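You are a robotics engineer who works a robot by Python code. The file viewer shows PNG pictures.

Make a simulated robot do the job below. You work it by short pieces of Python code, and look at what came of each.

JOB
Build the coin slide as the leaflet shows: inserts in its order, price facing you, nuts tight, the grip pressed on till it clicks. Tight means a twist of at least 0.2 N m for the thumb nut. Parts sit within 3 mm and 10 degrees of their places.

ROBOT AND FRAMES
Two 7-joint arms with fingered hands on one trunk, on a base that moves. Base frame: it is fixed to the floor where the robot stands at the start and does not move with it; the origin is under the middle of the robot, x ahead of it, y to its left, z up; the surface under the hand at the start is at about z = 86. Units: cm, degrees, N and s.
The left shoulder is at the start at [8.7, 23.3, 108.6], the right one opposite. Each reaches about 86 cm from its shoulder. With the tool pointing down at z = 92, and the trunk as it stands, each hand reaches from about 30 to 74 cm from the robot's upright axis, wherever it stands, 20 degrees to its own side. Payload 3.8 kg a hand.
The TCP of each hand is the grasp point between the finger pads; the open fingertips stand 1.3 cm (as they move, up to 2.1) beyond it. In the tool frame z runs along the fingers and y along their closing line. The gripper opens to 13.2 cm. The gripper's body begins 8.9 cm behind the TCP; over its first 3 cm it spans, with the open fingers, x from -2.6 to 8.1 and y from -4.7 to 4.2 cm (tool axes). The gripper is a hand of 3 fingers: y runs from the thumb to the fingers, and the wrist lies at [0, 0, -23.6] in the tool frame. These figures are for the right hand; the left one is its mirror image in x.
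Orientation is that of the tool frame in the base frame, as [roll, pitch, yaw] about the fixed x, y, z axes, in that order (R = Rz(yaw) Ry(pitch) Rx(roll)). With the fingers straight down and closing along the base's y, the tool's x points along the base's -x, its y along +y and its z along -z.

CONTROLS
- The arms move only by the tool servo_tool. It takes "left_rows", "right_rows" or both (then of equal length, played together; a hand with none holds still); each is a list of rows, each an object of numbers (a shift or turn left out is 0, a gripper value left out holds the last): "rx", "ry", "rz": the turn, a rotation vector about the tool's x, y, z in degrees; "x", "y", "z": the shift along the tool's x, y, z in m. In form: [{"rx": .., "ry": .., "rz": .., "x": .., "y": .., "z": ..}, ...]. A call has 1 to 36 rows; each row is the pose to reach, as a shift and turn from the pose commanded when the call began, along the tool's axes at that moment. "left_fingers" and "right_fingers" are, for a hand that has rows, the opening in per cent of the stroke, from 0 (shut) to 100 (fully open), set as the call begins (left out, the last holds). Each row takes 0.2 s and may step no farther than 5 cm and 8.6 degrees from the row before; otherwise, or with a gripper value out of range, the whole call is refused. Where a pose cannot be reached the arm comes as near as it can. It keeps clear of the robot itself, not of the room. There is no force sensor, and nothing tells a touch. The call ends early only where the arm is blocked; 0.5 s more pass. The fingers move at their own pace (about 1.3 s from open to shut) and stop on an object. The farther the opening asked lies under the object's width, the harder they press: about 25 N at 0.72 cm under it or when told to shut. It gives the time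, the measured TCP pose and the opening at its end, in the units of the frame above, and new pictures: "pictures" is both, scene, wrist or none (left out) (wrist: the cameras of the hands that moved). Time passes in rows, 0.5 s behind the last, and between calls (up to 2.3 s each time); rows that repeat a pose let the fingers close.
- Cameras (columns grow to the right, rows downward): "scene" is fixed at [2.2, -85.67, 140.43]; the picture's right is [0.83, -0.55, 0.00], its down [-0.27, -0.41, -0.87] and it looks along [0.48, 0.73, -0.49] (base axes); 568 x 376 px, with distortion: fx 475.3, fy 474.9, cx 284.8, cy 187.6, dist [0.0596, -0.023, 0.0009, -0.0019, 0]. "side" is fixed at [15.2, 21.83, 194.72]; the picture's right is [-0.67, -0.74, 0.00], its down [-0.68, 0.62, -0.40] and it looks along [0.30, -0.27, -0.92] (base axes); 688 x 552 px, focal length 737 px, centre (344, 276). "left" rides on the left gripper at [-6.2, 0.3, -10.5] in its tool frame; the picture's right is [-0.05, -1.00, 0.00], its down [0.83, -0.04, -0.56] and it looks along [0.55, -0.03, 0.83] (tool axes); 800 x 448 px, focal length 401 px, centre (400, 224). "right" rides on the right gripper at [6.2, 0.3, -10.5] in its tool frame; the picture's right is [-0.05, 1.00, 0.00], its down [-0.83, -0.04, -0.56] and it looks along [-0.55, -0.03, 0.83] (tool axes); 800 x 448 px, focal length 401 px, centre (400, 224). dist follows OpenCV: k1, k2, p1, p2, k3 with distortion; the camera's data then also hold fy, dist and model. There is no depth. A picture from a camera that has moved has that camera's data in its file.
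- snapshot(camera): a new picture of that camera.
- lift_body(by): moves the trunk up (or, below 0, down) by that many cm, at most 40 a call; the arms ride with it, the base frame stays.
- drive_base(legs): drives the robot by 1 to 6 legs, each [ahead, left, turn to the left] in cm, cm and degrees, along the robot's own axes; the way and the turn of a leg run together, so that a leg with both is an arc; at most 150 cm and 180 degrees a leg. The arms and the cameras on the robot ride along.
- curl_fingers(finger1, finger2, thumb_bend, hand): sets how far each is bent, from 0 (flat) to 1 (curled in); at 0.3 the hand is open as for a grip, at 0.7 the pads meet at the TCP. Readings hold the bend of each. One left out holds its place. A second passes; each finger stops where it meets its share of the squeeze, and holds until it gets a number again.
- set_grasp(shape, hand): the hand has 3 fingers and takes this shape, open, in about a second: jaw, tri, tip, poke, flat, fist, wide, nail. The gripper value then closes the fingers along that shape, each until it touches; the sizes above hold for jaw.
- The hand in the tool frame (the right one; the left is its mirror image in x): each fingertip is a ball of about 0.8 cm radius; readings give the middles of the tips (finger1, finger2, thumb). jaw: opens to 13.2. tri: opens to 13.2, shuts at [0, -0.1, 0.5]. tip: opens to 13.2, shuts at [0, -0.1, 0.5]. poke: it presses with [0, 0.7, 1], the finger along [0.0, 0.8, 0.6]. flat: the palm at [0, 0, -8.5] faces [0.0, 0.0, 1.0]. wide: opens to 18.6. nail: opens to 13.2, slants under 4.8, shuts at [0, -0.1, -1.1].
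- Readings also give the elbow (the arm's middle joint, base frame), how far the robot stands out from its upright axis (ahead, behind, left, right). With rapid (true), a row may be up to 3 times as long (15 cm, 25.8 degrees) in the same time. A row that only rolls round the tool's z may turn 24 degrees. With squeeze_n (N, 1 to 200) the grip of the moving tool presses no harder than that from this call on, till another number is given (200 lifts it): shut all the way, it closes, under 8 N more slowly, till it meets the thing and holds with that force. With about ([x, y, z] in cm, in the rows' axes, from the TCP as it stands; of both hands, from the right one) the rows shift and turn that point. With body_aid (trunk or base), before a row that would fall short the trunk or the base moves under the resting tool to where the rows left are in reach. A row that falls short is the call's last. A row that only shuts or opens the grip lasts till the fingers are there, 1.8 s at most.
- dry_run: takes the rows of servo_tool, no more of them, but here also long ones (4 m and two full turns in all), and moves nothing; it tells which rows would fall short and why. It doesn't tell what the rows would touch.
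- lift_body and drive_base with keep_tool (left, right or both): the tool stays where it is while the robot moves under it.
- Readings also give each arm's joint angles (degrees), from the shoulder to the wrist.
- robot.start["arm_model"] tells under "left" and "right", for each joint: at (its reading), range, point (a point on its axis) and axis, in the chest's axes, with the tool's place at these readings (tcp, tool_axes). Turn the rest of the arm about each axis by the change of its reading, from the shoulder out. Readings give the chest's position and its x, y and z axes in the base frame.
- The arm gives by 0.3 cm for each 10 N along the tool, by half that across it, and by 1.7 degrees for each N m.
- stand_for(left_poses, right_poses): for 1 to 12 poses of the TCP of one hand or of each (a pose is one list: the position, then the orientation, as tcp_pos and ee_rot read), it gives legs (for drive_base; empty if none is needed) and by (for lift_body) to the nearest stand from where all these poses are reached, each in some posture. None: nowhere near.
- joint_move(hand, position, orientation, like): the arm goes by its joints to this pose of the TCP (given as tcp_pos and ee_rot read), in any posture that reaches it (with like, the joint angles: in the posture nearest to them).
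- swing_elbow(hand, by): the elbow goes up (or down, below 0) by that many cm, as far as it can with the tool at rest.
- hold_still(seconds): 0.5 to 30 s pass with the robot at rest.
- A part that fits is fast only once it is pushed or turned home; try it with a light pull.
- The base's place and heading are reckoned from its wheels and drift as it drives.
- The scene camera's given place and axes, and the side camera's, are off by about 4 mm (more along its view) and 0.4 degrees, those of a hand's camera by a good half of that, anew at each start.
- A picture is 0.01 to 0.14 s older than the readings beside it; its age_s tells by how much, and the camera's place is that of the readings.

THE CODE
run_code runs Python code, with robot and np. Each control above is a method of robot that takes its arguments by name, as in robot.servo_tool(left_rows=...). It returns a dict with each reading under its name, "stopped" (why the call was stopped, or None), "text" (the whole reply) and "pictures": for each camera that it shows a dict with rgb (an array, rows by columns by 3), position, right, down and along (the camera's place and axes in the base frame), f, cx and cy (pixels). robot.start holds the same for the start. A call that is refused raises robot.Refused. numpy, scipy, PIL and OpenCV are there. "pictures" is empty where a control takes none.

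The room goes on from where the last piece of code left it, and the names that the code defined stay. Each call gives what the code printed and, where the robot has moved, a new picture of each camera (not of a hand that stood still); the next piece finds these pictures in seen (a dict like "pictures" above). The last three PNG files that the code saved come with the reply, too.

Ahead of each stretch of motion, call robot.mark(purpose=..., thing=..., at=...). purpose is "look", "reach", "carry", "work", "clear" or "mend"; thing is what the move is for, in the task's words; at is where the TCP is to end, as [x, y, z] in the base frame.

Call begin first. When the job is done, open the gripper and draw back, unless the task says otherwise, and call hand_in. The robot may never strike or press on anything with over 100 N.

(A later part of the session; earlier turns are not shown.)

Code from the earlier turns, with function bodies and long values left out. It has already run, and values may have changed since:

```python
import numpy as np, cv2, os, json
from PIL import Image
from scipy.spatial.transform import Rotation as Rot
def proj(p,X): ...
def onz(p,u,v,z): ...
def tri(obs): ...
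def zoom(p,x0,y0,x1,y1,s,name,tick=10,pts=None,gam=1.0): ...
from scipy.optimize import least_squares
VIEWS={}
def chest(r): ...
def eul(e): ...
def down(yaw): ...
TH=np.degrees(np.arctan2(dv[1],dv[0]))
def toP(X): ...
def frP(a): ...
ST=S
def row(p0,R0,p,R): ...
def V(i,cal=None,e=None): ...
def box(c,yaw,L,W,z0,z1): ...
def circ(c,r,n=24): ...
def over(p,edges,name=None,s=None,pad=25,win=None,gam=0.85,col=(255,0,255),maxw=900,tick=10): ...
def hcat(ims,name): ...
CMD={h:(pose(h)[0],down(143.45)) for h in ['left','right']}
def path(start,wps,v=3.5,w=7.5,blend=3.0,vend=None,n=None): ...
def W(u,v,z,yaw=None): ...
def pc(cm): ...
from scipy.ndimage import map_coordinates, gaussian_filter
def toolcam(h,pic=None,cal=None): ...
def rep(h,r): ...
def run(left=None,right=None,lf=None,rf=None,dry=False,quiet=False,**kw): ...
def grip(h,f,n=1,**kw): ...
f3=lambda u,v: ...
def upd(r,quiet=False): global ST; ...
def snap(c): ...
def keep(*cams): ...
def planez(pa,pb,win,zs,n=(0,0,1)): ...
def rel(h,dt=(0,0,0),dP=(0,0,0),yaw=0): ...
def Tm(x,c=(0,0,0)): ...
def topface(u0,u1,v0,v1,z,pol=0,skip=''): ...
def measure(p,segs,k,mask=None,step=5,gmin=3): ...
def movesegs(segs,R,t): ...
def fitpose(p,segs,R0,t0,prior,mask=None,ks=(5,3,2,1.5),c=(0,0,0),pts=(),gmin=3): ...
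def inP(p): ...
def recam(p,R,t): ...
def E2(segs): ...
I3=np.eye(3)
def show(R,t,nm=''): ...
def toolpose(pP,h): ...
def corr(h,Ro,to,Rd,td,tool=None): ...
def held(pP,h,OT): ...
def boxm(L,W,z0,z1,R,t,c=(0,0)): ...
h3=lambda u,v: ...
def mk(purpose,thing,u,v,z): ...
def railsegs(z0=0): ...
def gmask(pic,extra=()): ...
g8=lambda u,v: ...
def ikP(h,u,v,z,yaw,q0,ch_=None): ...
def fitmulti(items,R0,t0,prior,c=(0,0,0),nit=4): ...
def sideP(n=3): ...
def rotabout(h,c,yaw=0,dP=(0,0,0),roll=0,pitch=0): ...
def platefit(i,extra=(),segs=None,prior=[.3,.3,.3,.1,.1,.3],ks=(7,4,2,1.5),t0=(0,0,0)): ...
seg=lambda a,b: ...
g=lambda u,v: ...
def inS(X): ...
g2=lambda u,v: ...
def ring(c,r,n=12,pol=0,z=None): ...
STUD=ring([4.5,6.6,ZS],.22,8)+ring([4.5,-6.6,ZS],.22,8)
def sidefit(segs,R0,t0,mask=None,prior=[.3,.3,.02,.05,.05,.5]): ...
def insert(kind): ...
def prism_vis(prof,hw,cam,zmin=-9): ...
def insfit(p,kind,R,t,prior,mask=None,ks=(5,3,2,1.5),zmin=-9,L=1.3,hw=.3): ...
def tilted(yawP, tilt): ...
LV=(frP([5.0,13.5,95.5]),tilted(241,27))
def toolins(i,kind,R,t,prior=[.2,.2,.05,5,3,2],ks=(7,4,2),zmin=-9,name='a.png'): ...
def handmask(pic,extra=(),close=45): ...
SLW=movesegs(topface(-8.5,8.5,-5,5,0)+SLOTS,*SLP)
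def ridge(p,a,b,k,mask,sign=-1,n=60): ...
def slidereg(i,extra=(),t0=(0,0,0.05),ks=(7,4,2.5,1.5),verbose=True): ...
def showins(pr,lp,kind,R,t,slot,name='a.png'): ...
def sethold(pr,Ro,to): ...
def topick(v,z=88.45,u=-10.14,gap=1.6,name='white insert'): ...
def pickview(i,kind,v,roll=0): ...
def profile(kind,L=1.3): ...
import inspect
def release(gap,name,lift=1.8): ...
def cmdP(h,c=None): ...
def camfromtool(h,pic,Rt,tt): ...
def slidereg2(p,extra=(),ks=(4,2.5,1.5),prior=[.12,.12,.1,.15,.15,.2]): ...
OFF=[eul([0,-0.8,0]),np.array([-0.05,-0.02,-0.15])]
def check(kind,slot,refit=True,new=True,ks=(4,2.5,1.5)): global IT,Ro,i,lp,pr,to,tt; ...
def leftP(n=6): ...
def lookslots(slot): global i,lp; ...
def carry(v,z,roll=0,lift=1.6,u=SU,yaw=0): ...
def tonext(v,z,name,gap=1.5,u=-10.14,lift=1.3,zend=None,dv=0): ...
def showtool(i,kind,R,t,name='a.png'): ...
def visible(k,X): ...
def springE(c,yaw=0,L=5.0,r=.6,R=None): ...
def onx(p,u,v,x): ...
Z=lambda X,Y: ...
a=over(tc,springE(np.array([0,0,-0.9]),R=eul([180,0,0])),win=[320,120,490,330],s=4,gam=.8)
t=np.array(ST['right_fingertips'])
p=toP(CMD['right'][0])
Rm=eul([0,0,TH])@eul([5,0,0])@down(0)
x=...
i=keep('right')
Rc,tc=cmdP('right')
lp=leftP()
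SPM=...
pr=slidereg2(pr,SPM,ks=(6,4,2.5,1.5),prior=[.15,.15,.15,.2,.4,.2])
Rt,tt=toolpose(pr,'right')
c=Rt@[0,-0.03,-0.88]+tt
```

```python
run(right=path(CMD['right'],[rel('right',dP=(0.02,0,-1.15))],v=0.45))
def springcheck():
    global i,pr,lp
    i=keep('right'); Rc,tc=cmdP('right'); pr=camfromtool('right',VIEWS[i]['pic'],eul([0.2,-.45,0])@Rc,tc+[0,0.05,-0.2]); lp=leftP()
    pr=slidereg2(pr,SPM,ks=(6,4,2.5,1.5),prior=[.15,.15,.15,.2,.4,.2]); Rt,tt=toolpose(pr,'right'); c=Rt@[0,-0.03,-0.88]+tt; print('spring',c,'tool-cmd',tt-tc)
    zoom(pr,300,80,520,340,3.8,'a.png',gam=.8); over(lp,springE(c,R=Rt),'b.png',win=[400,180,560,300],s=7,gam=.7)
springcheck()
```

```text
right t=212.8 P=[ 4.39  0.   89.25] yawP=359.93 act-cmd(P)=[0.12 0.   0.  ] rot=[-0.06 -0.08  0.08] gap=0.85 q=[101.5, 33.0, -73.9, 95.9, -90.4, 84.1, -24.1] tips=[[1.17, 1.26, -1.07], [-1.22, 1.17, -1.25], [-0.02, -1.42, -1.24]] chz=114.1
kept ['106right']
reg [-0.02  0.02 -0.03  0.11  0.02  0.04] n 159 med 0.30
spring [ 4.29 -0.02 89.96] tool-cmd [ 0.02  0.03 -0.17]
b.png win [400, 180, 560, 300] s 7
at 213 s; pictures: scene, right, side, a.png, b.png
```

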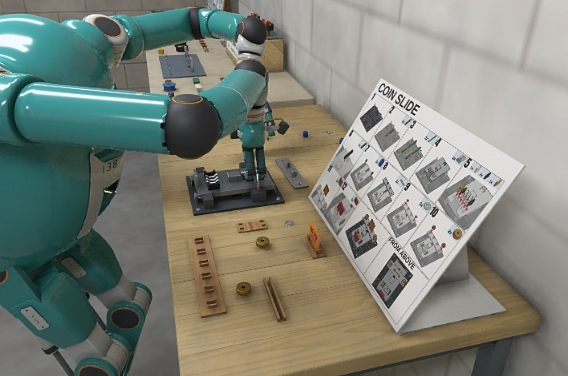

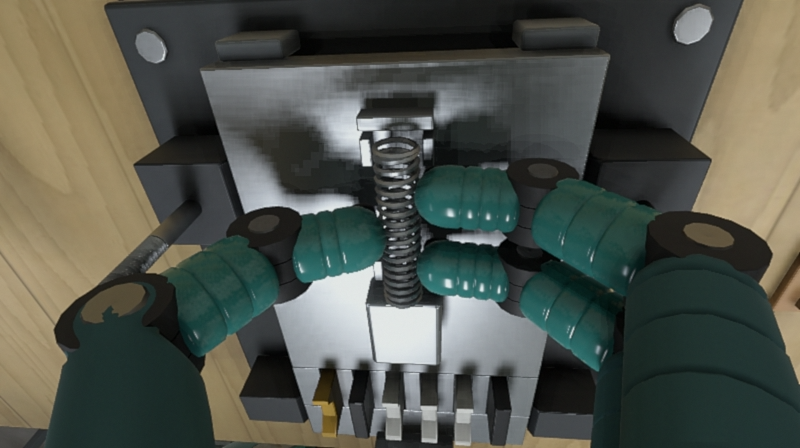

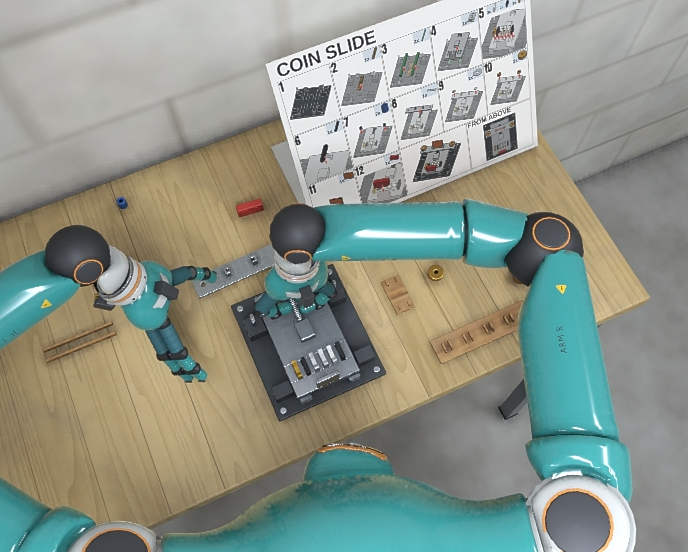

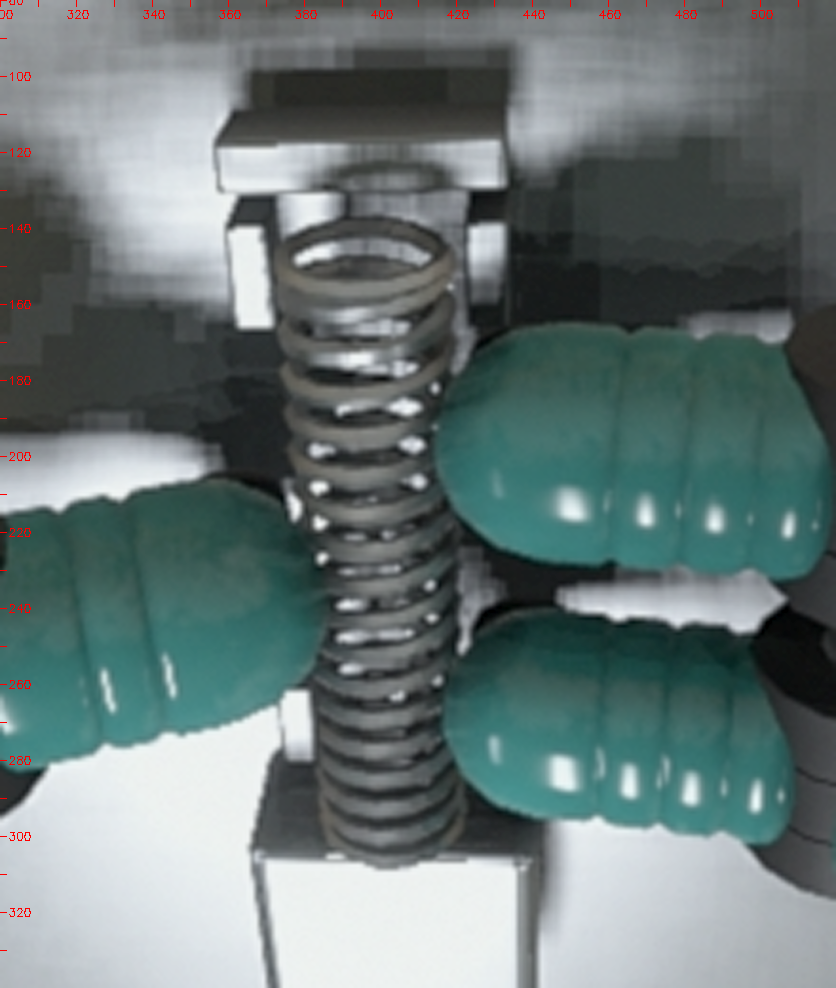

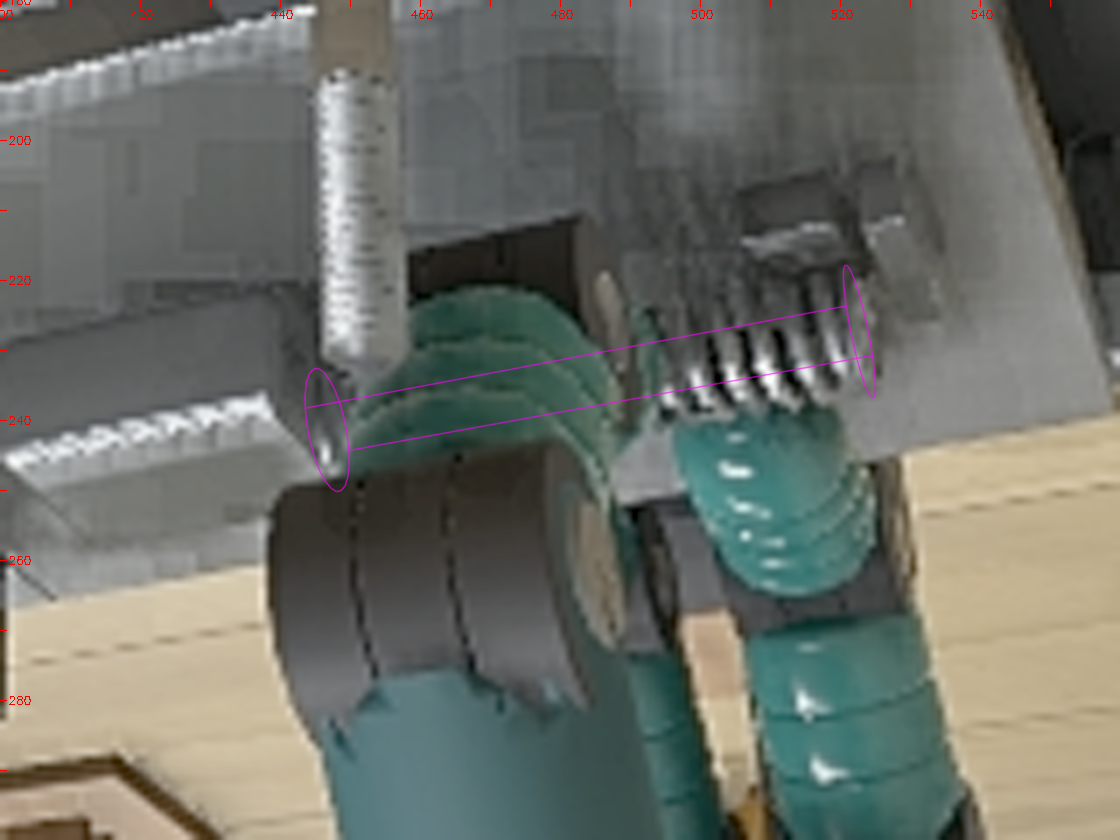

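```python
mk('clear','spring',4.28,0,94.5)
run(right=[rel('right',dP=(0,0,0.0)),rel('right',dP=(0,0,0.05))],rf=pc(1.7))
i=keep('right'); lp=leftP()
zoom(VIEWS[i]['pic'],300,80,520,340,3.8,'a.png',gam=.8); over(lp,springE(np.array([4.3,0,89.44])),'b.png',win=[400,180,560,300],s=7,gam=.7)
```

```text
right t=214.2 P=[ 4.36  0.02 89.29] yawP=359.95 act-cmd(P)=[ 0.09  0.02 -0.01] rot=[-0.07 -0.15  0.07] gap=1.66 q=[101.6, 33.0, -73.8, 96.0, -90.3, 84.2, -24.1] tips=[[1.21, 1.6, -1.11], [-1.2, 1.71, -1.06], [-0.02, -1.78, -1.17]] chz=114.09
kept ['107right']
b.png win [400, 180, 560, 300] s 7
at 214 s; pictures: scene, right, side, a.png, b.png
```

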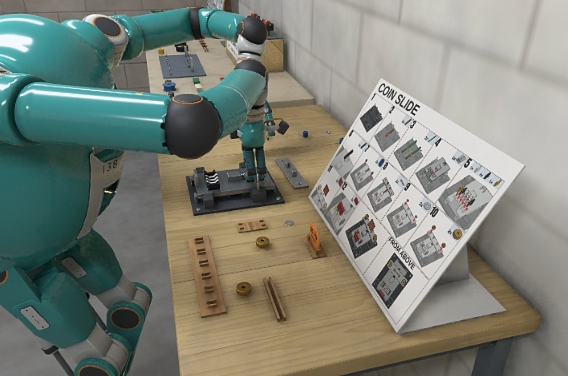

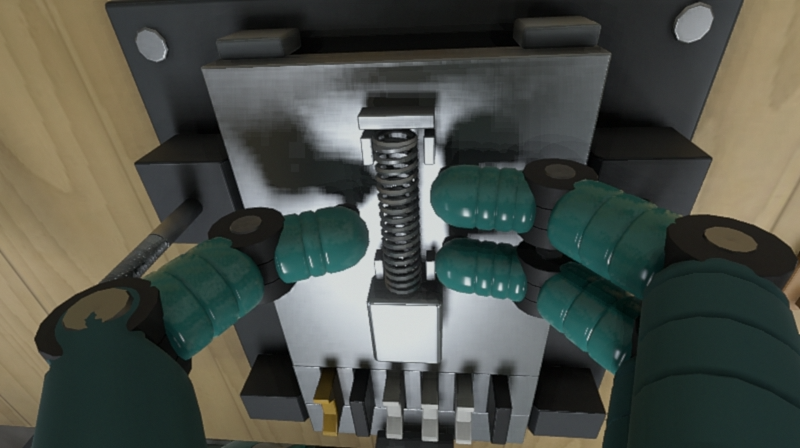

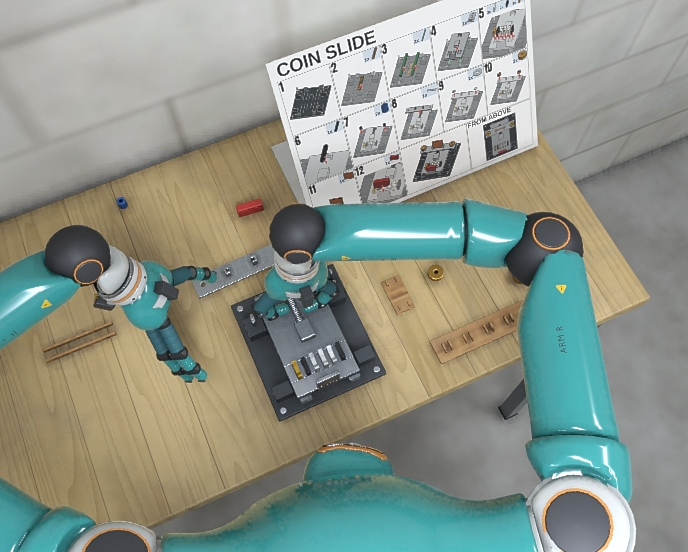

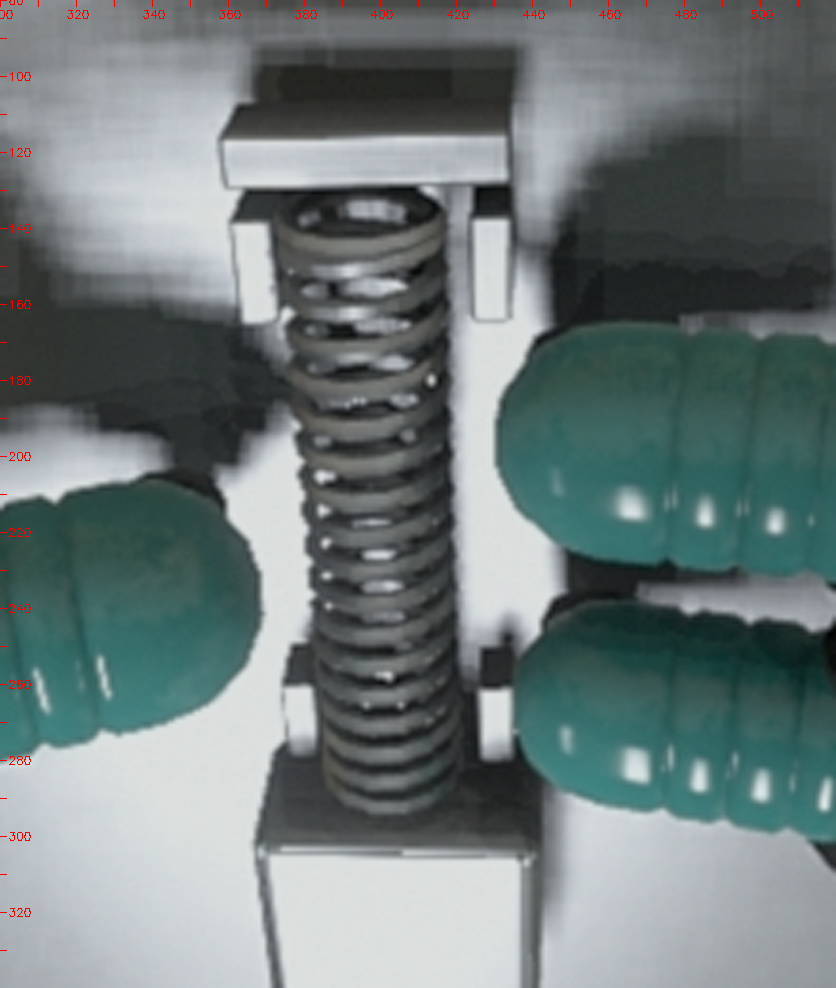

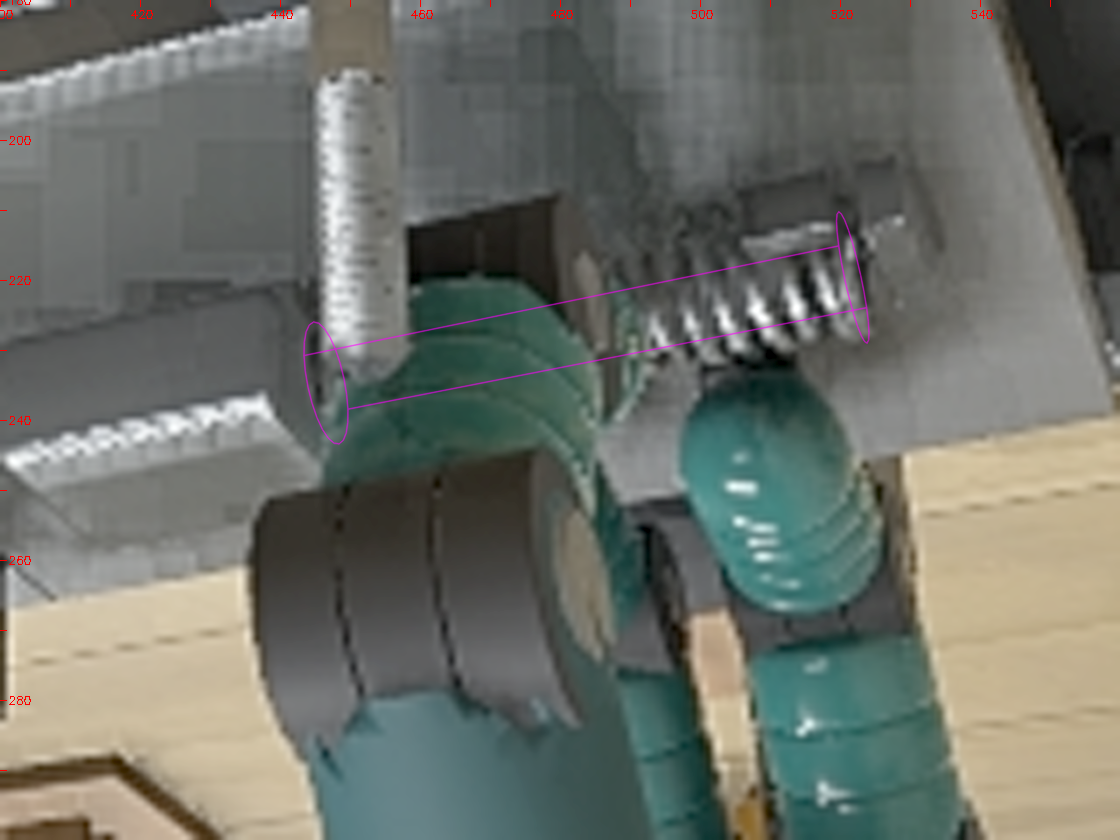

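```python
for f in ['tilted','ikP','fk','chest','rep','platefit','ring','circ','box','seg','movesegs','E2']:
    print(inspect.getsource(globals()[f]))
print(STUD if len(str(STUD))<300 else type(STUD), LV)
for k in ['7left','3left','14left']:
    R,t=cmdP('left',VIEWS[k]['cmd']); show(R,t,k); print(VIEWS[k]['st'].get('left_joints'))
print([k for k in ST])
```

```text
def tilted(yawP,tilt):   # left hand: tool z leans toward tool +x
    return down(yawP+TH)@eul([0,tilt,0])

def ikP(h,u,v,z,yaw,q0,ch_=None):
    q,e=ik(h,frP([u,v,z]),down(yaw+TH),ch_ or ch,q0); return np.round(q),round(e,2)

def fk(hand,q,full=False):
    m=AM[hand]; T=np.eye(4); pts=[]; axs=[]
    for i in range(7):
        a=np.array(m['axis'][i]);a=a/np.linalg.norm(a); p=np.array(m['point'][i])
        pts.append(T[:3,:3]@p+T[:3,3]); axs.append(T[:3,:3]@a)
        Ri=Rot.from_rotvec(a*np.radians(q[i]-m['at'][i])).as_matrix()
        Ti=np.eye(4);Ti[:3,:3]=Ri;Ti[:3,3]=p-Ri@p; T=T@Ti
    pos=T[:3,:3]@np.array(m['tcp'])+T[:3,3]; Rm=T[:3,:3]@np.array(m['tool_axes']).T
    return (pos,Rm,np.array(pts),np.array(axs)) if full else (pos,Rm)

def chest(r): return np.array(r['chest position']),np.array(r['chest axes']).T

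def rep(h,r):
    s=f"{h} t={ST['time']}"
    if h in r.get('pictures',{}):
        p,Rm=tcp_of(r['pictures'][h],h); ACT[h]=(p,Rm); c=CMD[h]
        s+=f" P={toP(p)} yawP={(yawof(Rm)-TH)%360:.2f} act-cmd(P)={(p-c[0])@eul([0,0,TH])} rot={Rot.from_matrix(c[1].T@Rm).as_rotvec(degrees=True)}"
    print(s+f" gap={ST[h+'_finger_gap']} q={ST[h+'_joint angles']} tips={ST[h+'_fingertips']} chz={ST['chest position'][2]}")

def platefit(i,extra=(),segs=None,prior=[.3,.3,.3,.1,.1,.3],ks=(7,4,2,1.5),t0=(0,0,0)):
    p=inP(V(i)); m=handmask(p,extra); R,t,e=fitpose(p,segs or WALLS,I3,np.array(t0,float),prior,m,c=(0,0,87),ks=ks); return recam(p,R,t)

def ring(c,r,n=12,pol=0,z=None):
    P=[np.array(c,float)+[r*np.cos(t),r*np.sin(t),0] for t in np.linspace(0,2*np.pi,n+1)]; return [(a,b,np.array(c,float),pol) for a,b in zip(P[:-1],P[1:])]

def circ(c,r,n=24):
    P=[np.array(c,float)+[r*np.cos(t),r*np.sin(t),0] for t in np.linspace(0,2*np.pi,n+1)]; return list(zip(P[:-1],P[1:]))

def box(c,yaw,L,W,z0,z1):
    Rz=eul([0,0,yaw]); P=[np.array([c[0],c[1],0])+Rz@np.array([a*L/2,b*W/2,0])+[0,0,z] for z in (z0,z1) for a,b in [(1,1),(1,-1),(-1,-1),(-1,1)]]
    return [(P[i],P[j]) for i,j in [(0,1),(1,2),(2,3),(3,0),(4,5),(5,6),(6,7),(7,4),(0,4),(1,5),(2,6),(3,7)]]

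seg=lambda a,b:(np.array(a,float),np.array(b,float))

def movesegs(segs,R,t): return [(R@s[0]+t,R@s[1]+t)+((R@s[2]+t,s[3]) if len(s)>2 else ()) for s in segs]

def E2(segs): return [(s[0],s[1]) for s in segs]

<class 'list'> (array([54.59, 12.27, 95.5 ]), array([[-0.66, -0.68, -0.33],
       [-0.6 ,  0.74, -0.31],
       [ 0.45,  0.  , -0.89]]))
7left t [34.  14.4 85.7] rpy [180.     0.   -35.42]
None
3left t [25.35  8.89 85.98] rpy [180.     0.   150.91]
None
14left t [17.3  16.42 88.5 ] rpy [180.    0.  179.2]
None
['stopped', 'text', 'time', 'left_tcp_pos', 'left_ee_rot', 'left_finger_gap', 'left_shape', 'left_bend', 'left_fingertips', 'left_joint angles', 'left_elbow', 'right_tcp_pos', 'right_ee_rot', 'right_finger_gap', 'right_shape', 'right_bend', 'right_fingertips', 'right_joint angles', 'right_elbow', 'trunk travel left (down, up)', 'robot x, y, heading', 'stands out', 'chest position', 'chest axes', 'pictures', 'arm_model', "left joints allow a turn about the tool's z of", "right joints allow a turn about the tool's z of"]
at 214 s; pictures: none, as the robot has not moved
```

```python
print(ST['left_joint angles'],ST['trunk travel left (down, up)'],ST["left joints allow a turn about the tool's z of"])
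ch=chest(ST); q=np.array(ST['left_joint angles'])
for nm,a in [('sp near',(26,26.2,87.6,250)),('sp near',(26,26.2,87.6,270)),('sp far',(34.3,18.45,87.6,270)),('sp far',(34.3,18.45,87.6,280)),('washer',(33.2,27.2,85.6,270)),('studL',(4.5,6.6,95,270)),('studR',(4.5,-6.6,95,270)),('studR',(4.5,-6.6,90.6,270)),('studR',(4.5,-6.6,95,250))]:
    print(nm,a,ikP('left',*a,q))
def dryto(h,wps): 
    r=robot.dry_run(**{h+'_rows':[{k:float(t) for k,t in row(*CMD[h],*w).items()} for w in wps]}); print(r['text'].split('\nleft fingertips')[0].split('\nright fingertips')[0][:700])
dryto('left',[W(26,26.2,92,270),W(26,26.2,87.6,270),W(26,26.2,96,270),W(4.5,-6.6,96,270),W(4.5,-6.6,90.6,270)])
dryto('left',[W(34.3,18.45,92,270),W(34.3,18.45,87.6,270)])
dryto('left',[W(33.2,27.2,92,270),W(33.2,27.2,85.5,270)])
RV=(frP([5.5,-17.5,95.5]),down(-68+TH)@eul([0,-25,0])); print(eul([0,0,-TH])@RV[1])
dryto('right',[rel('right',dP=(0,0,6)),RV])
```

```text
[74.6, 80.0, -47.9, 119.3, -68.6, 74.6, 44.3] [-43.5, 4.7] [220.0, -130.0]
sp near (26, 26.2, 87.6, 250) (array([ 83.,  69., -63.,  79., -91.,  86.,  26.]), np.float64(0.0))
sp near (26, 26.2, 87.6, 270) (array([ 83.,  69., -63.,  79., -91.,  86.,  46.]), np.float64(0.0))
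sp far (34.3, 18.45, 87.6, 270) (array([ 96.,  44., -70.,  36., -92.,  87.,  30.]), np.float64(0.0))
sp far (34.3, 18.45, 87.6, 280) (array([ 96.,  44., -70.,  36., -92.,  87.,  40.]), np.float64(0.0))
washer (33.2, 27.2, 85.6, 270) (array([ 88.,  57., -67.,  50., -91.,  85.,  29.]), np.float64(0.0))
studL (4.5, 6.6, 95, 270) (array([ 97.,  55., -64., 115., -86.,  95., 100.]), np.float64(0.0))
studR (4.5, -6.6, 95, 270) (array([106.,  33., -70.,  92., -88.,  94.,  99.]), np.float64(0.0))
studR (4.5, -6.6, 90.6, 270) (array([101.,  32., -71.,  92., -93.,  92.,  99.]), np.float64(0.0))
studR (4.5, -6.6, 95, 250) (array([106.,  33., -70.,  92., -88.,  94.,  79.]), np.float64(0.0))
left hand would fall short: row 4, 5 (row 4: the arm would meet the other arm; short by 10.9 cm and 0.0 degrees; the last pose is in reach with the trunk moved by -10.0 cm; with body_aid the robot looks for a place from which the rows are in reach)
every row is in reach
every row is in reach
[[ 0.34 -0.93 -0.16]
 [-0.84 -0.37  0.39]
 [-0.42  0.   -0.91]]
every row is in reach
at 214 s; pictures: scene, side
```

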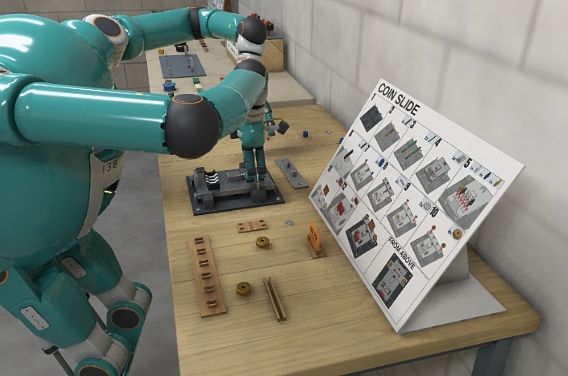

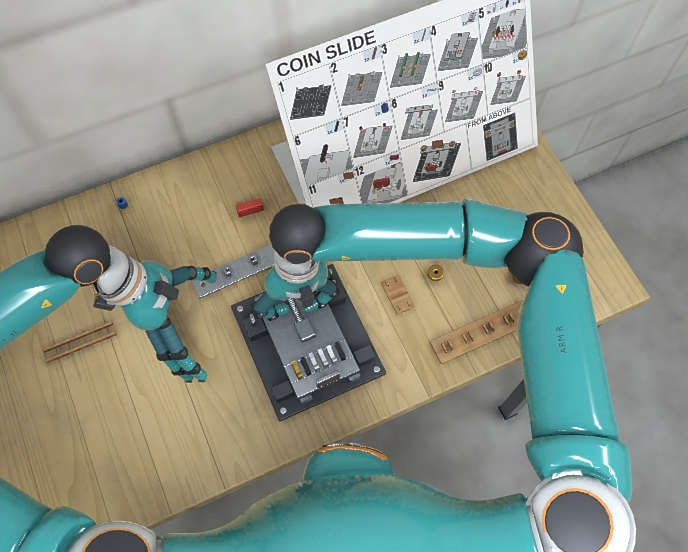

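```python
p=toP(CMD['right'][0]); mk('clear','spring',p[0],p[1]-2,96)
run(right=path(CMD['right'],[(frP([p[0],p[1]-0.15,92.5]),None),(frP([p[0],p[1]-2.0,96.3]),None)],v=2.5,blend=1.5),pictures='none')
mk('reach','spacer',26.35,26.2,87.5)
xr=path(CMD['right'],[(frP([5.0,-10,97]),None),RV],v=3.0,w=7.5)
xl=path(CMD['left'],[W(17,21,96.5,262),W(26.3,26.2,94,270),W(26.3,26.2,90.3,270)],v=3.2,blend=3)
run(left=xl,right=xr,lf=pc(2.3),rf=100,squeeze_n=8)
i=keep('left','right'); p=inP(V(i))
over(p,circ((26.03,26.19,87.62),.75)+circ((26.03,26.19,87.62),.35)+circ((26.03,26.19,85.97),.75),'a.png',win=[330,100,470,230],s=6,gam=.8)
```

```text
right t=215.5 gap=1.65 q=[106.5, 37.6, -68.9, 96.9, -83.7, 89.9, -25.7] tips=[[1.21, 1.6, -1.11], [-1.15, 1.61, -0.96], [-0.02, -1.78, -1.17]] chz=114.09
left t=218.5 P=[26.4  26.2  90.46] yawP=269.71 act-cmd(P)=[ 0.1  -0.    0.16] rot=[0.11 0.15 0.29] gap=2.34 q=[83.8, 69.9, -59.6, 78.8, -91.3, 90.5, 45.4] tips=[[-1.24, 1.86, 0.53], [1.22, 1.94, 0.48], [0.1, -2.15, 0.37]] chz=114.12
right t=218.5 P=[  5.48 -17.39  95.39] yawP=291.85 act-cmd(P)=[-0.02  0.11 -0.11] rot=[0.18 0.25 0.14] gap=13.12 q=[96.3, 56.0, -66.9, 82.4, -65.0, 89.3, 7.8] tips=[[1.22, 7.45, 0.58], [-1.18, 7.4, 0.51], [-0.04, -7.57, 0.42]] chz=114.12
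kept ['108left', '108right']
a.png win [330, 100, 470, 230] s 6
at 218 s; pictures: scene, right, left, side, a.png
```

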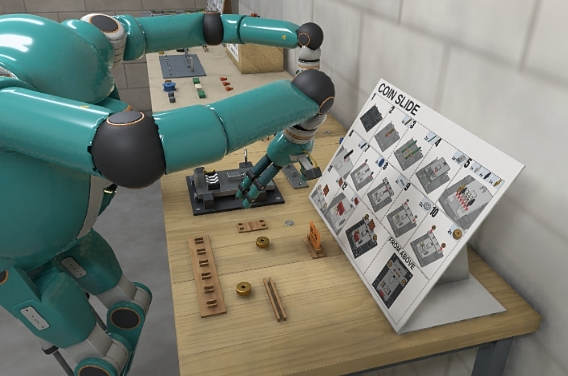

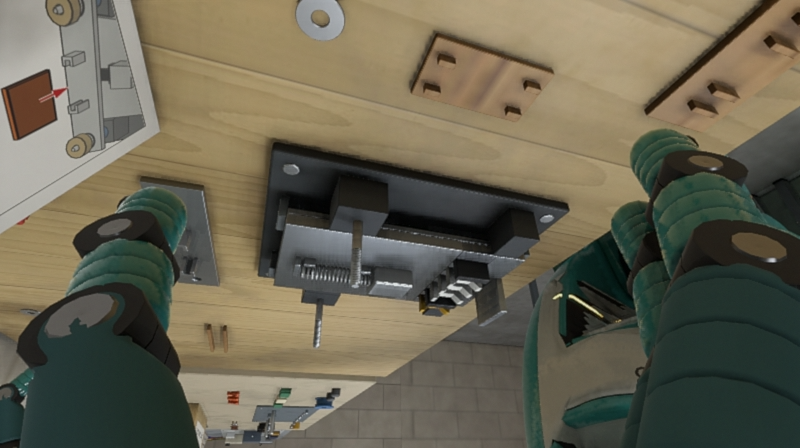

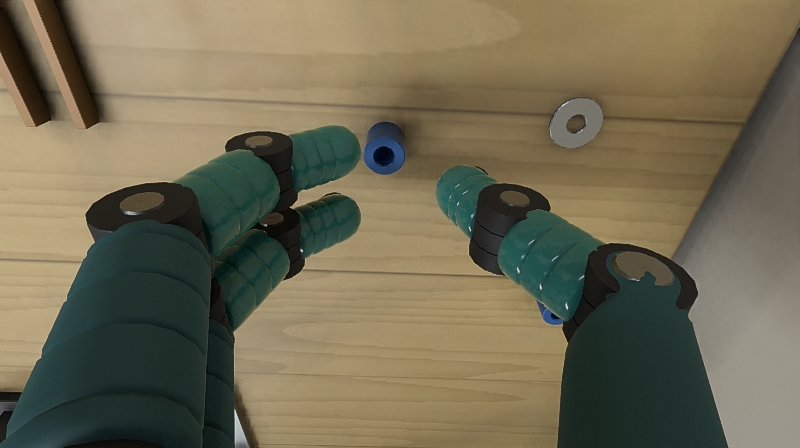

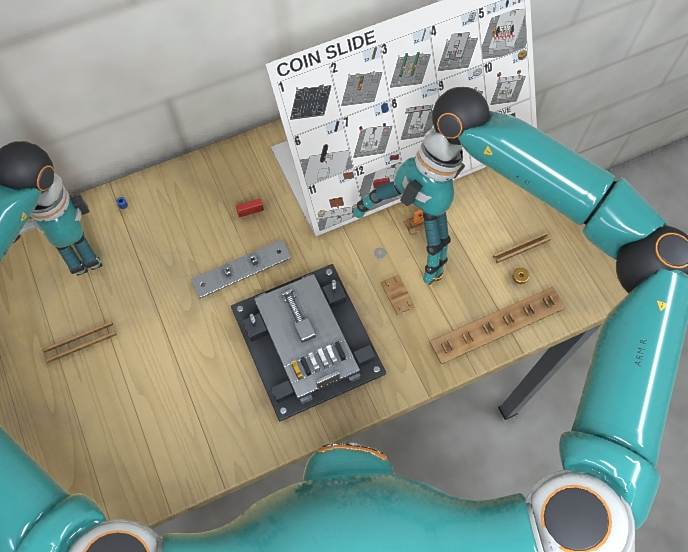

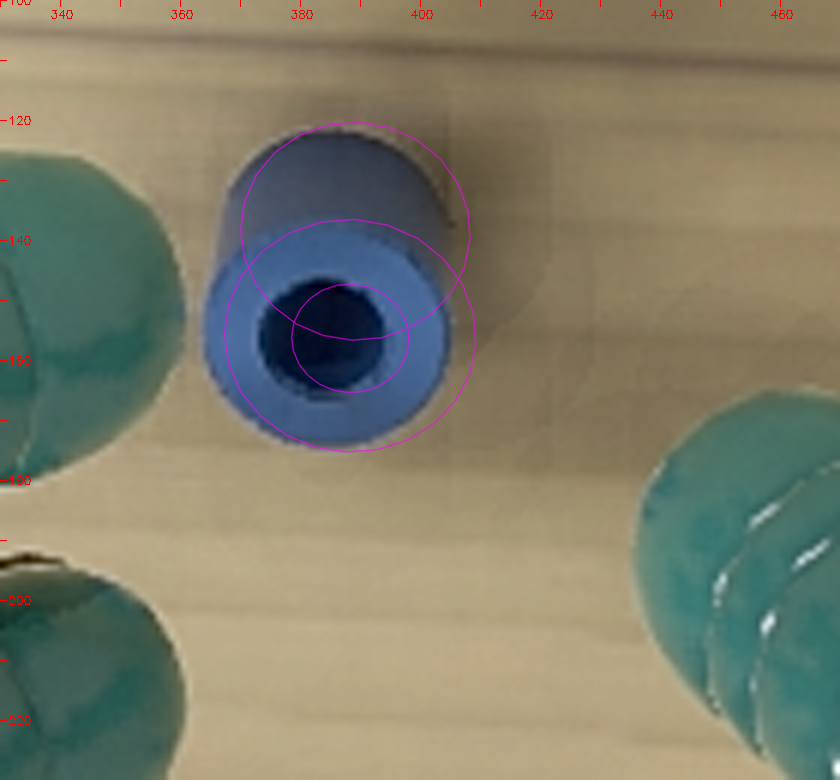

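```python
def arc(c,r,a0,a1,n=10):
    P=[np.array(c,float)+[r*np.cos(t),r*np.sin(t),0] for t in np.radians(np.linspace(a0,a1,n+1))]; return [seg(a,b) for a,b in zip(P[:-1],P[1:])]
def cylsegs(cam,Ro_,ri,H,sides=True):
    a=np.degrees(np.arctan2(cam[1],cam[0])); d=np.hypot(cam[0],cam[1]); h=np.degrees(np.arccos(min(1,Ro_/d)))
    S=arc((0,0,H),Ro_,0,360,24)+(arc((0,0,H),ri,0,360,16) if ri else [])+arc((0,0,0),Ro_,a-h,a+h,12)
    if sides:
        for s in (-1,1):
            e=np.array([np.cos(np.radians(a+s*h)),np.sin(np.radians(a+s*h)),0])*Ro_; S.append(seg(e,e+[0,0,H]))
    return S
mk('reach','spacer',26.2,26.2,87.5)
run(left=path(CMD['left'],[(rel('left',dP=(-0.12,0,-1.0))[0],None),rel('left',dP=(-0.12,0,-2.9))],v=1.2,blend=.5))
j=keep('left'); p2=inP(V(j)); zoom(p2,320,130,470,260,6,'a.png',gam=.8)
```

```text
left t=219.8 P=[26.3  26.25 87.34] yawP=269.64 act-cmd(P)=[ 0.12  0.05 -0.06] rot=[0.05 0.18 0.36] gap=2.34 q=[81.2, 69.0, -60.3, 78.8, -92.5, 87.4, 45.5] tips=[[-1.24, 1.86, 0.53], [1.22, 1.94, 0.48], [0.1, -2.15, 0.37]] chz=114.12
kept ['109left']
at 220 s; pictures: scene, left, side, a.png
```

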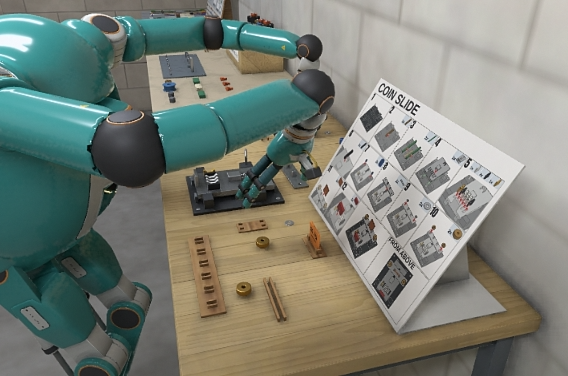

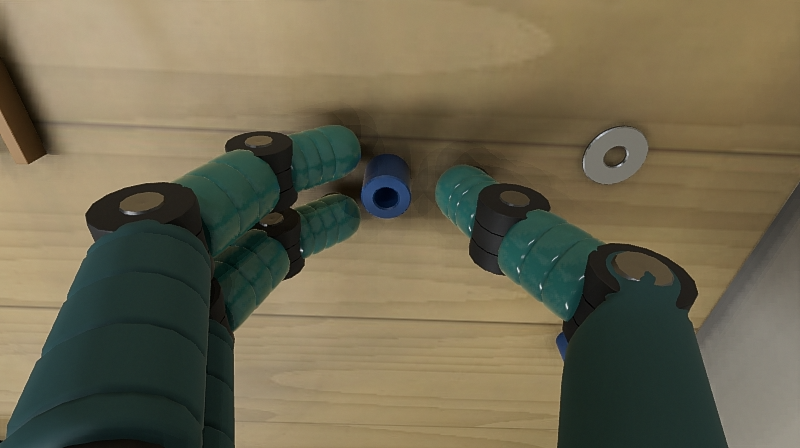

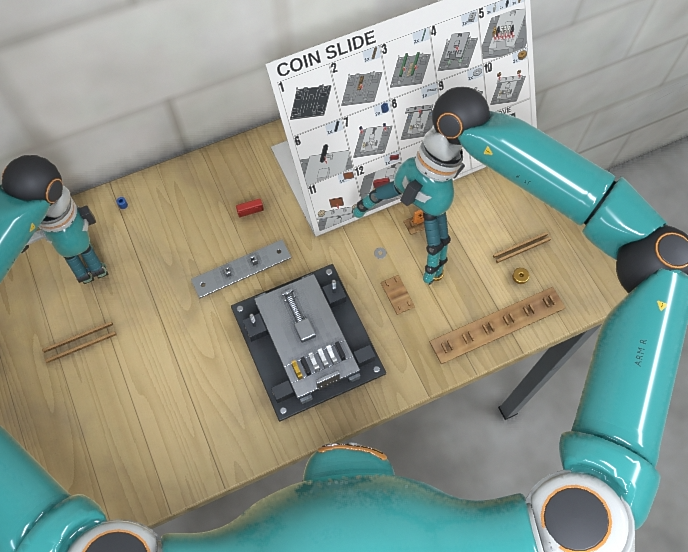

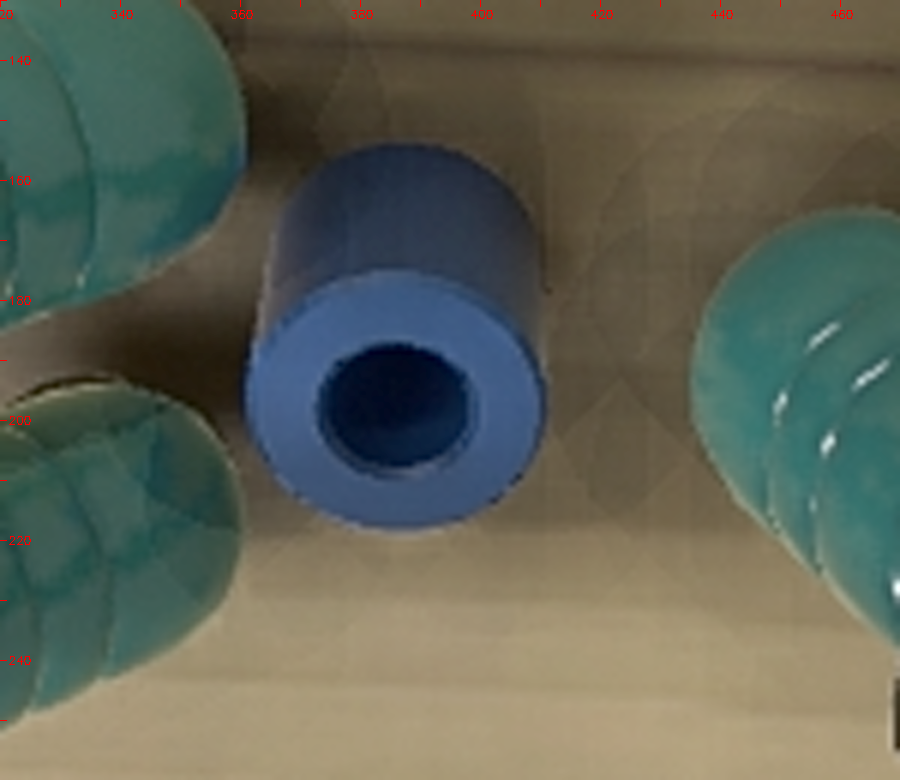

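```python
def camcmd(k):
    h=VIEWS[k]['cam']; Rc,tc=cmdP(h,VIEWS[k]['cmd']); return camfromtool(h,VIEWS[k]['pic'],Rc,tc)
def fitdims(ps,x0,prior,mk_=None,ks=(5,3,2,1.5)):
    # x: u,v,z0,R,r,H ; upright cylinder in the plate frame
    x=np.array(x0,float)
    for k in ks:
        M=[]
        for p in ps:
            c=x[:3]; cam=p['position']-c; a=np.degrees(np.arctan2(cam[1],cam[0])); h=np.degrees(np.arccos(min(1,x[3]/np.hypot(*cam[:2]))))
            for kind,S in enumerate([arc(c+[0,0,x[5]],x[3],0,360,24),arc(c+[0,0,x[5]],x[4],0,360,16),arc(c,x[3],a-h,a+h,12)]):
                ok,e,n,X=measure(p,S,k,handmask(p,close=5),step=3); d=X[ok]-c; d[:,2]=0; d/=np.linalg.norm(d,axis=1)[:,None]; M.append((p,kind,d,e[ok],n[ok]))
        def f(y):
            r=[]
            for p,kind,d,e,n in M:
                if len(d): r.append(((proj(p,y[:3]+d*(y[4] if kind==1 else y[3])+[0,0,y[5]*(kind<2)])-e)*n).sum(1)/.6)
            return np.concatenate(r+[(y-x0)/np.array(prior)])
        x=least_squares(f,x,loss='soft_l1').x
    print('dims',np.round(x,3).tolist()); return x
ps=[camcmd('108left'),camcmd('109left')]
x=fitdims(ps,np.array([25.8,26.15,85.85,.75,.38,1.6]),[.5,.5,.3,.1,.1,.3])
print('tool',cmdP('left')[1])
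hcat([over(p,movesegs(cylsegs(p['position']-x[:3],x[3],x[4],x[5]),I3,x[:3]),win=w,s=6,gam=.8) for p,w in zip(ps,[[345,110,425,190],[345,145,425,225]])],'a.png')
```

```text
dims [25.807, 26.316, 86.253, 0.73, 0.38, 1.6]
tool [26.18 26.2  87.4 ]
at 220 s; pictures: a.png
```

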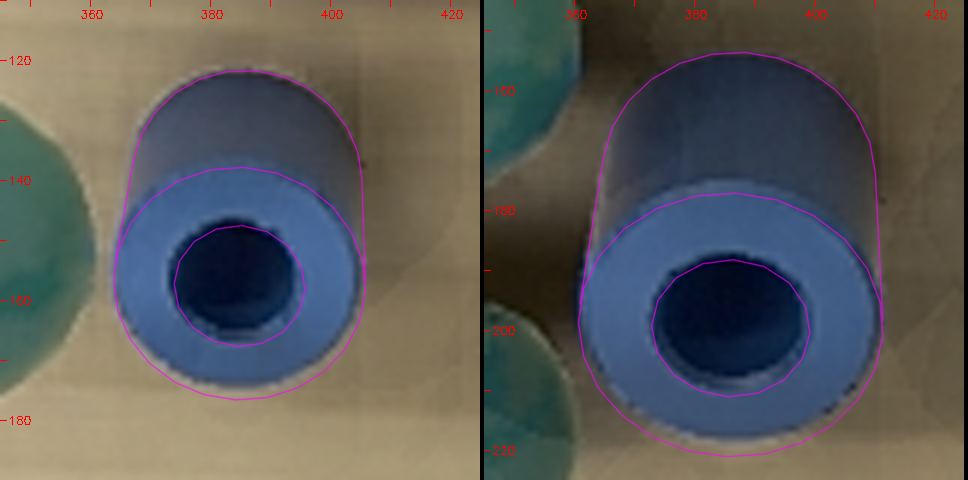

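```python
def handmask(pic,extra=(),close=45):
    im=pic['rgb'].astype(float); g=gaussian_filter(im,(1,1,0)); m=((g[...,1]-g[...,0])>14)&((g[...,2]-g[...,0])>10)&((g[...,2]-g[...,0])>0.6*(g[...,1]-g[...,0]))&((g[...,2]-g[...,1])<12)
    m=cv2.morphologyEx(m.astype(np.uint8),cv2.MORPH_OPEN,np.ones((5,5),np.uint8)); m0=m.copy()
    m=cv2.morphologyEx(m,cv2.MORPH_CLOSE,np.ones((close,close),np.uint8)); m[:,345:455]=m0[:,345:455]
    m=cv2.dilate(m,np.ones((5,5),np.uint8))
    for poly in extra: cv2.fillPoly(m,[np.array(poly,np.int32)],1)
    return m>0
x=fitdims(ps,np.array([25.8,26.25,85.95,.75,.38,1.55]),[.5,.5,.3,.1,.1,.3])
hcat([over(p,movesegs(cylsegs(p['position']-x[:3],x[3],x[4],x[5]),I3,x[:3]),win=w,s=6,gam=.8) for p,w in zip(ps,[[345,110,425,190],[345,145,425,225]])],'a.png')
```

```text
dims [25.78, 26.342, 86.273, 0.713, 0.355, 1.499]
at 220 s; pictures: a.png
```

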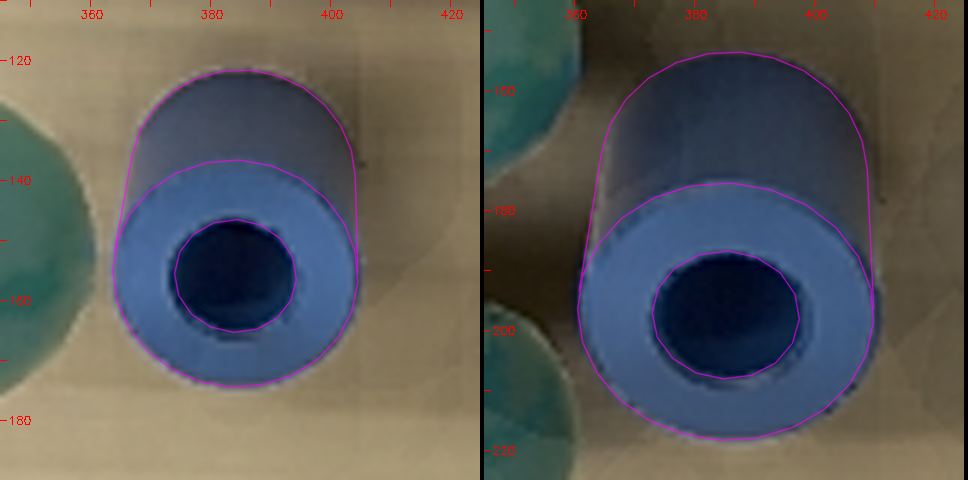

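```python
SPD=(.745,.375,1.56)
def cylfit(k,dims,R,t,prior=[.2,.2,.08,3,3,.01],ks=(5,3,2,1.5),name='a.png',extra=(),win=None):
    h=VIEWS[k]['cam']; tc=toolcam(h,VIEWS[k]['pic']); m=handmask(tc,extra,close=5)
    for kk in (ks[:1],ks[1:]):
        S=cylsegs(R.T@(tc['position']-t),*dims); R,t,e=fitpose(tc,S,R,t,prior,m,ks=kk,c=(0,0,dims[2]))
    show(R,t,'in tool'); im=over(tc,movesegs(cylsegs(R.T@(tc['position']-t),*dims),R,t),name,win=win,pad=22,s=6,gam=.8); return R,t
grip('left',0,n=1,squeeze_n=8,pictures='none')
mk('carry','spacer',4.85,-6.6,90.7)
run(left=[rel('left',dP=(0,0,0.4)),rel('left',dP=(0,0,1.2))])
j=keep('left'); OT=cylfit(j,SPD,eul([180,0,0]),np.array([0,0.35,1.45]))
```

```text
left t=221.1 gap=0.5 q=[81.2, 69.0, -60.3, 78.8, -92.5, 87.4, 45.5] tips=[[-1.22, 1.22, 0.51], [1.26, 1.07, 0.49], [-0.05, -1.01, 0.42]] chz=114.12
left t=221.9 P=[26.3  26.19 88.69] yawP=269.70 act-cmd(P)=[ 0.12 -0.01  0.09] rot=[0.06 0.25 0.3 ] gap=0.38 q=[82.1, 69.4, -59.9, 79.1, -92.1, 88.6, 45.6] tips=[[-1.22, 1.13, 0.56], [1.26, 1.07, 0.49], [0.02, -0.92, 0.47]] chz=114.12
kept ['110left']
fit [ 0.11 -0.14 -0.13  2.54  1.   -0.  ] sd [0.04 0.01 0.07 1.09 0.75 0.01] n 28 med 0.32 
fit [-0.03 -0.03  0.03  2.65 -1.64  0.  ] sd [0.04 0.01 0.07 1.48 0.99 0.01] n 25 med 0.22 
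in tool t [0.09 0.38 1.54] rpy [-174.81    0.64    0.09]
a.png win [334, 132, 431, 240] s 6
at 222 s; pictures: scene, left, side, a.png
```

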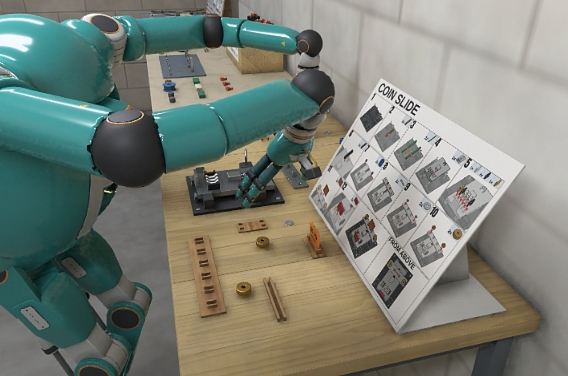

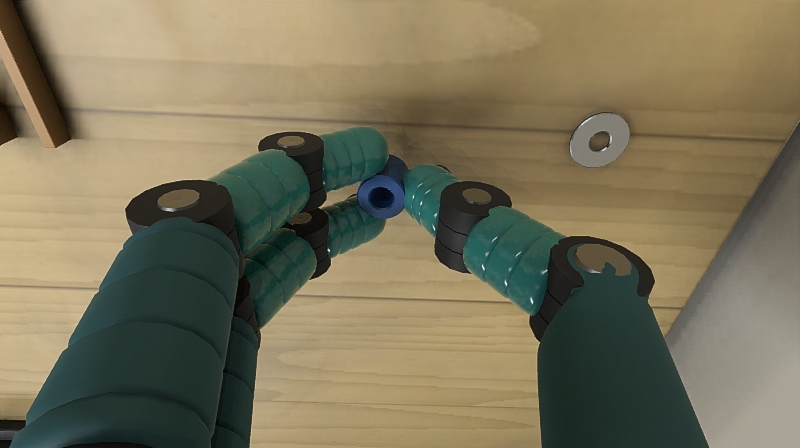

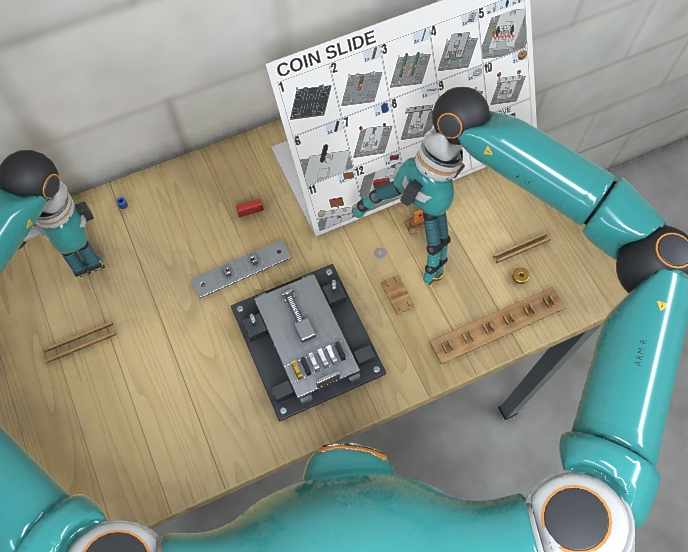

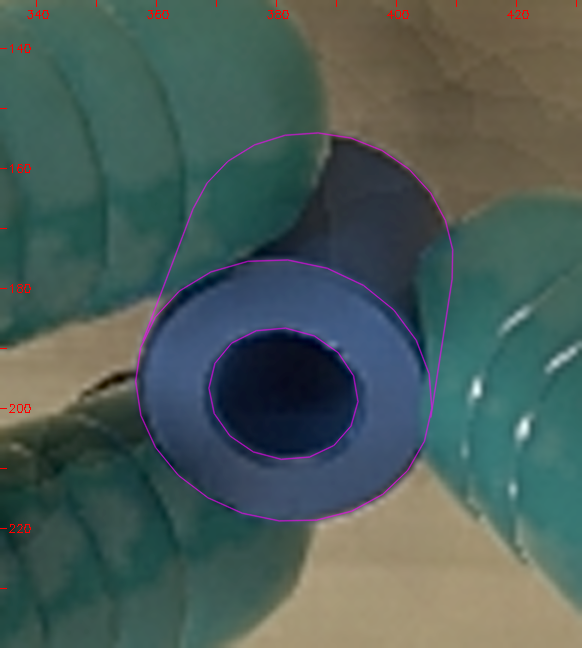

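```python
def toolfor(OT,c,yawP,Rtilt=None):
    """tool pose (base frame) that holds the part upright with its origin at c (plate frame)"""
    R0=down(yawP); a=R0@OT[0][:,2]; ax=np.cross(a,[0,0,1]); dR=Rot.from_rotvec(ax/max(np.linalg.norm(ax),1e-9)*np.arcsin(np.linalg.norm(ax))).as_matrix()
    Rt=dR@R0 if Rtilt is None else Rtilt@dR@R0
    return frP(np.array(c,float)-Rt@OT[1]),eul([0,0,TH])@Rt
tg=toolfor(OT,(4.42,-6.6,93.8),270); p=toP(CMD['left'][0]); g=toP(tg[0]); print(g)
x=path(CMD['left'],[(frP([p[0],p[1],93]),None),(frP([p[0]-4,p[1]-5,97]),None),(frP([g[0],g[1],97.3]),tg[1]),tg],v=3.5,blend=2.5)
r=run(left=x,dry=True)
if 'every row' in r['text']:
    run(left=x)
    j=keep('left','right'); OT=cylfit(j,SPD,*OT,name='a.png',win=[330,100,450,240])
```

```text
[ 4.94 -6.52 95.3 ]
every row is in reach
left t=225.6 P=[ 5.06 -6.59 95.49] yawP=269.97 act-cmd(P)=[ 0.12 -0.07  0.19] rot=[ 0.05 -0.01 -0.  ] gap=0.44 q=[103.4, 32.0, -64.2, 87.0, -86.4, 98.7, 95.4] tips=[[-1.22, 1.13, 0.56], [1.26, 1.07, 0.49], [0.02, -0.92, 0.47]] chz=113.82
kept ['111left', '111right']
fit [ 0.04  0.03  0.06 -0.44  1.25 -0.  ] sd [0.04 0.01 0.06 1.21 1.04 0.01] n 29 med 0.49 
fit [-0.02  0.01 -0.01 -0.82 -0.47 -0.  ] sd [0.04 0.01 0.07 1.31 1.04 0.01] n 21 med 0.17 
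in tool t [0.09 0.38 1.5 ] rpy [-176.07   -0.15    0.02]
a.png win [330, 100, 450, 240] s 6
at 226 s; pictures: scene, left, side, a.png
```

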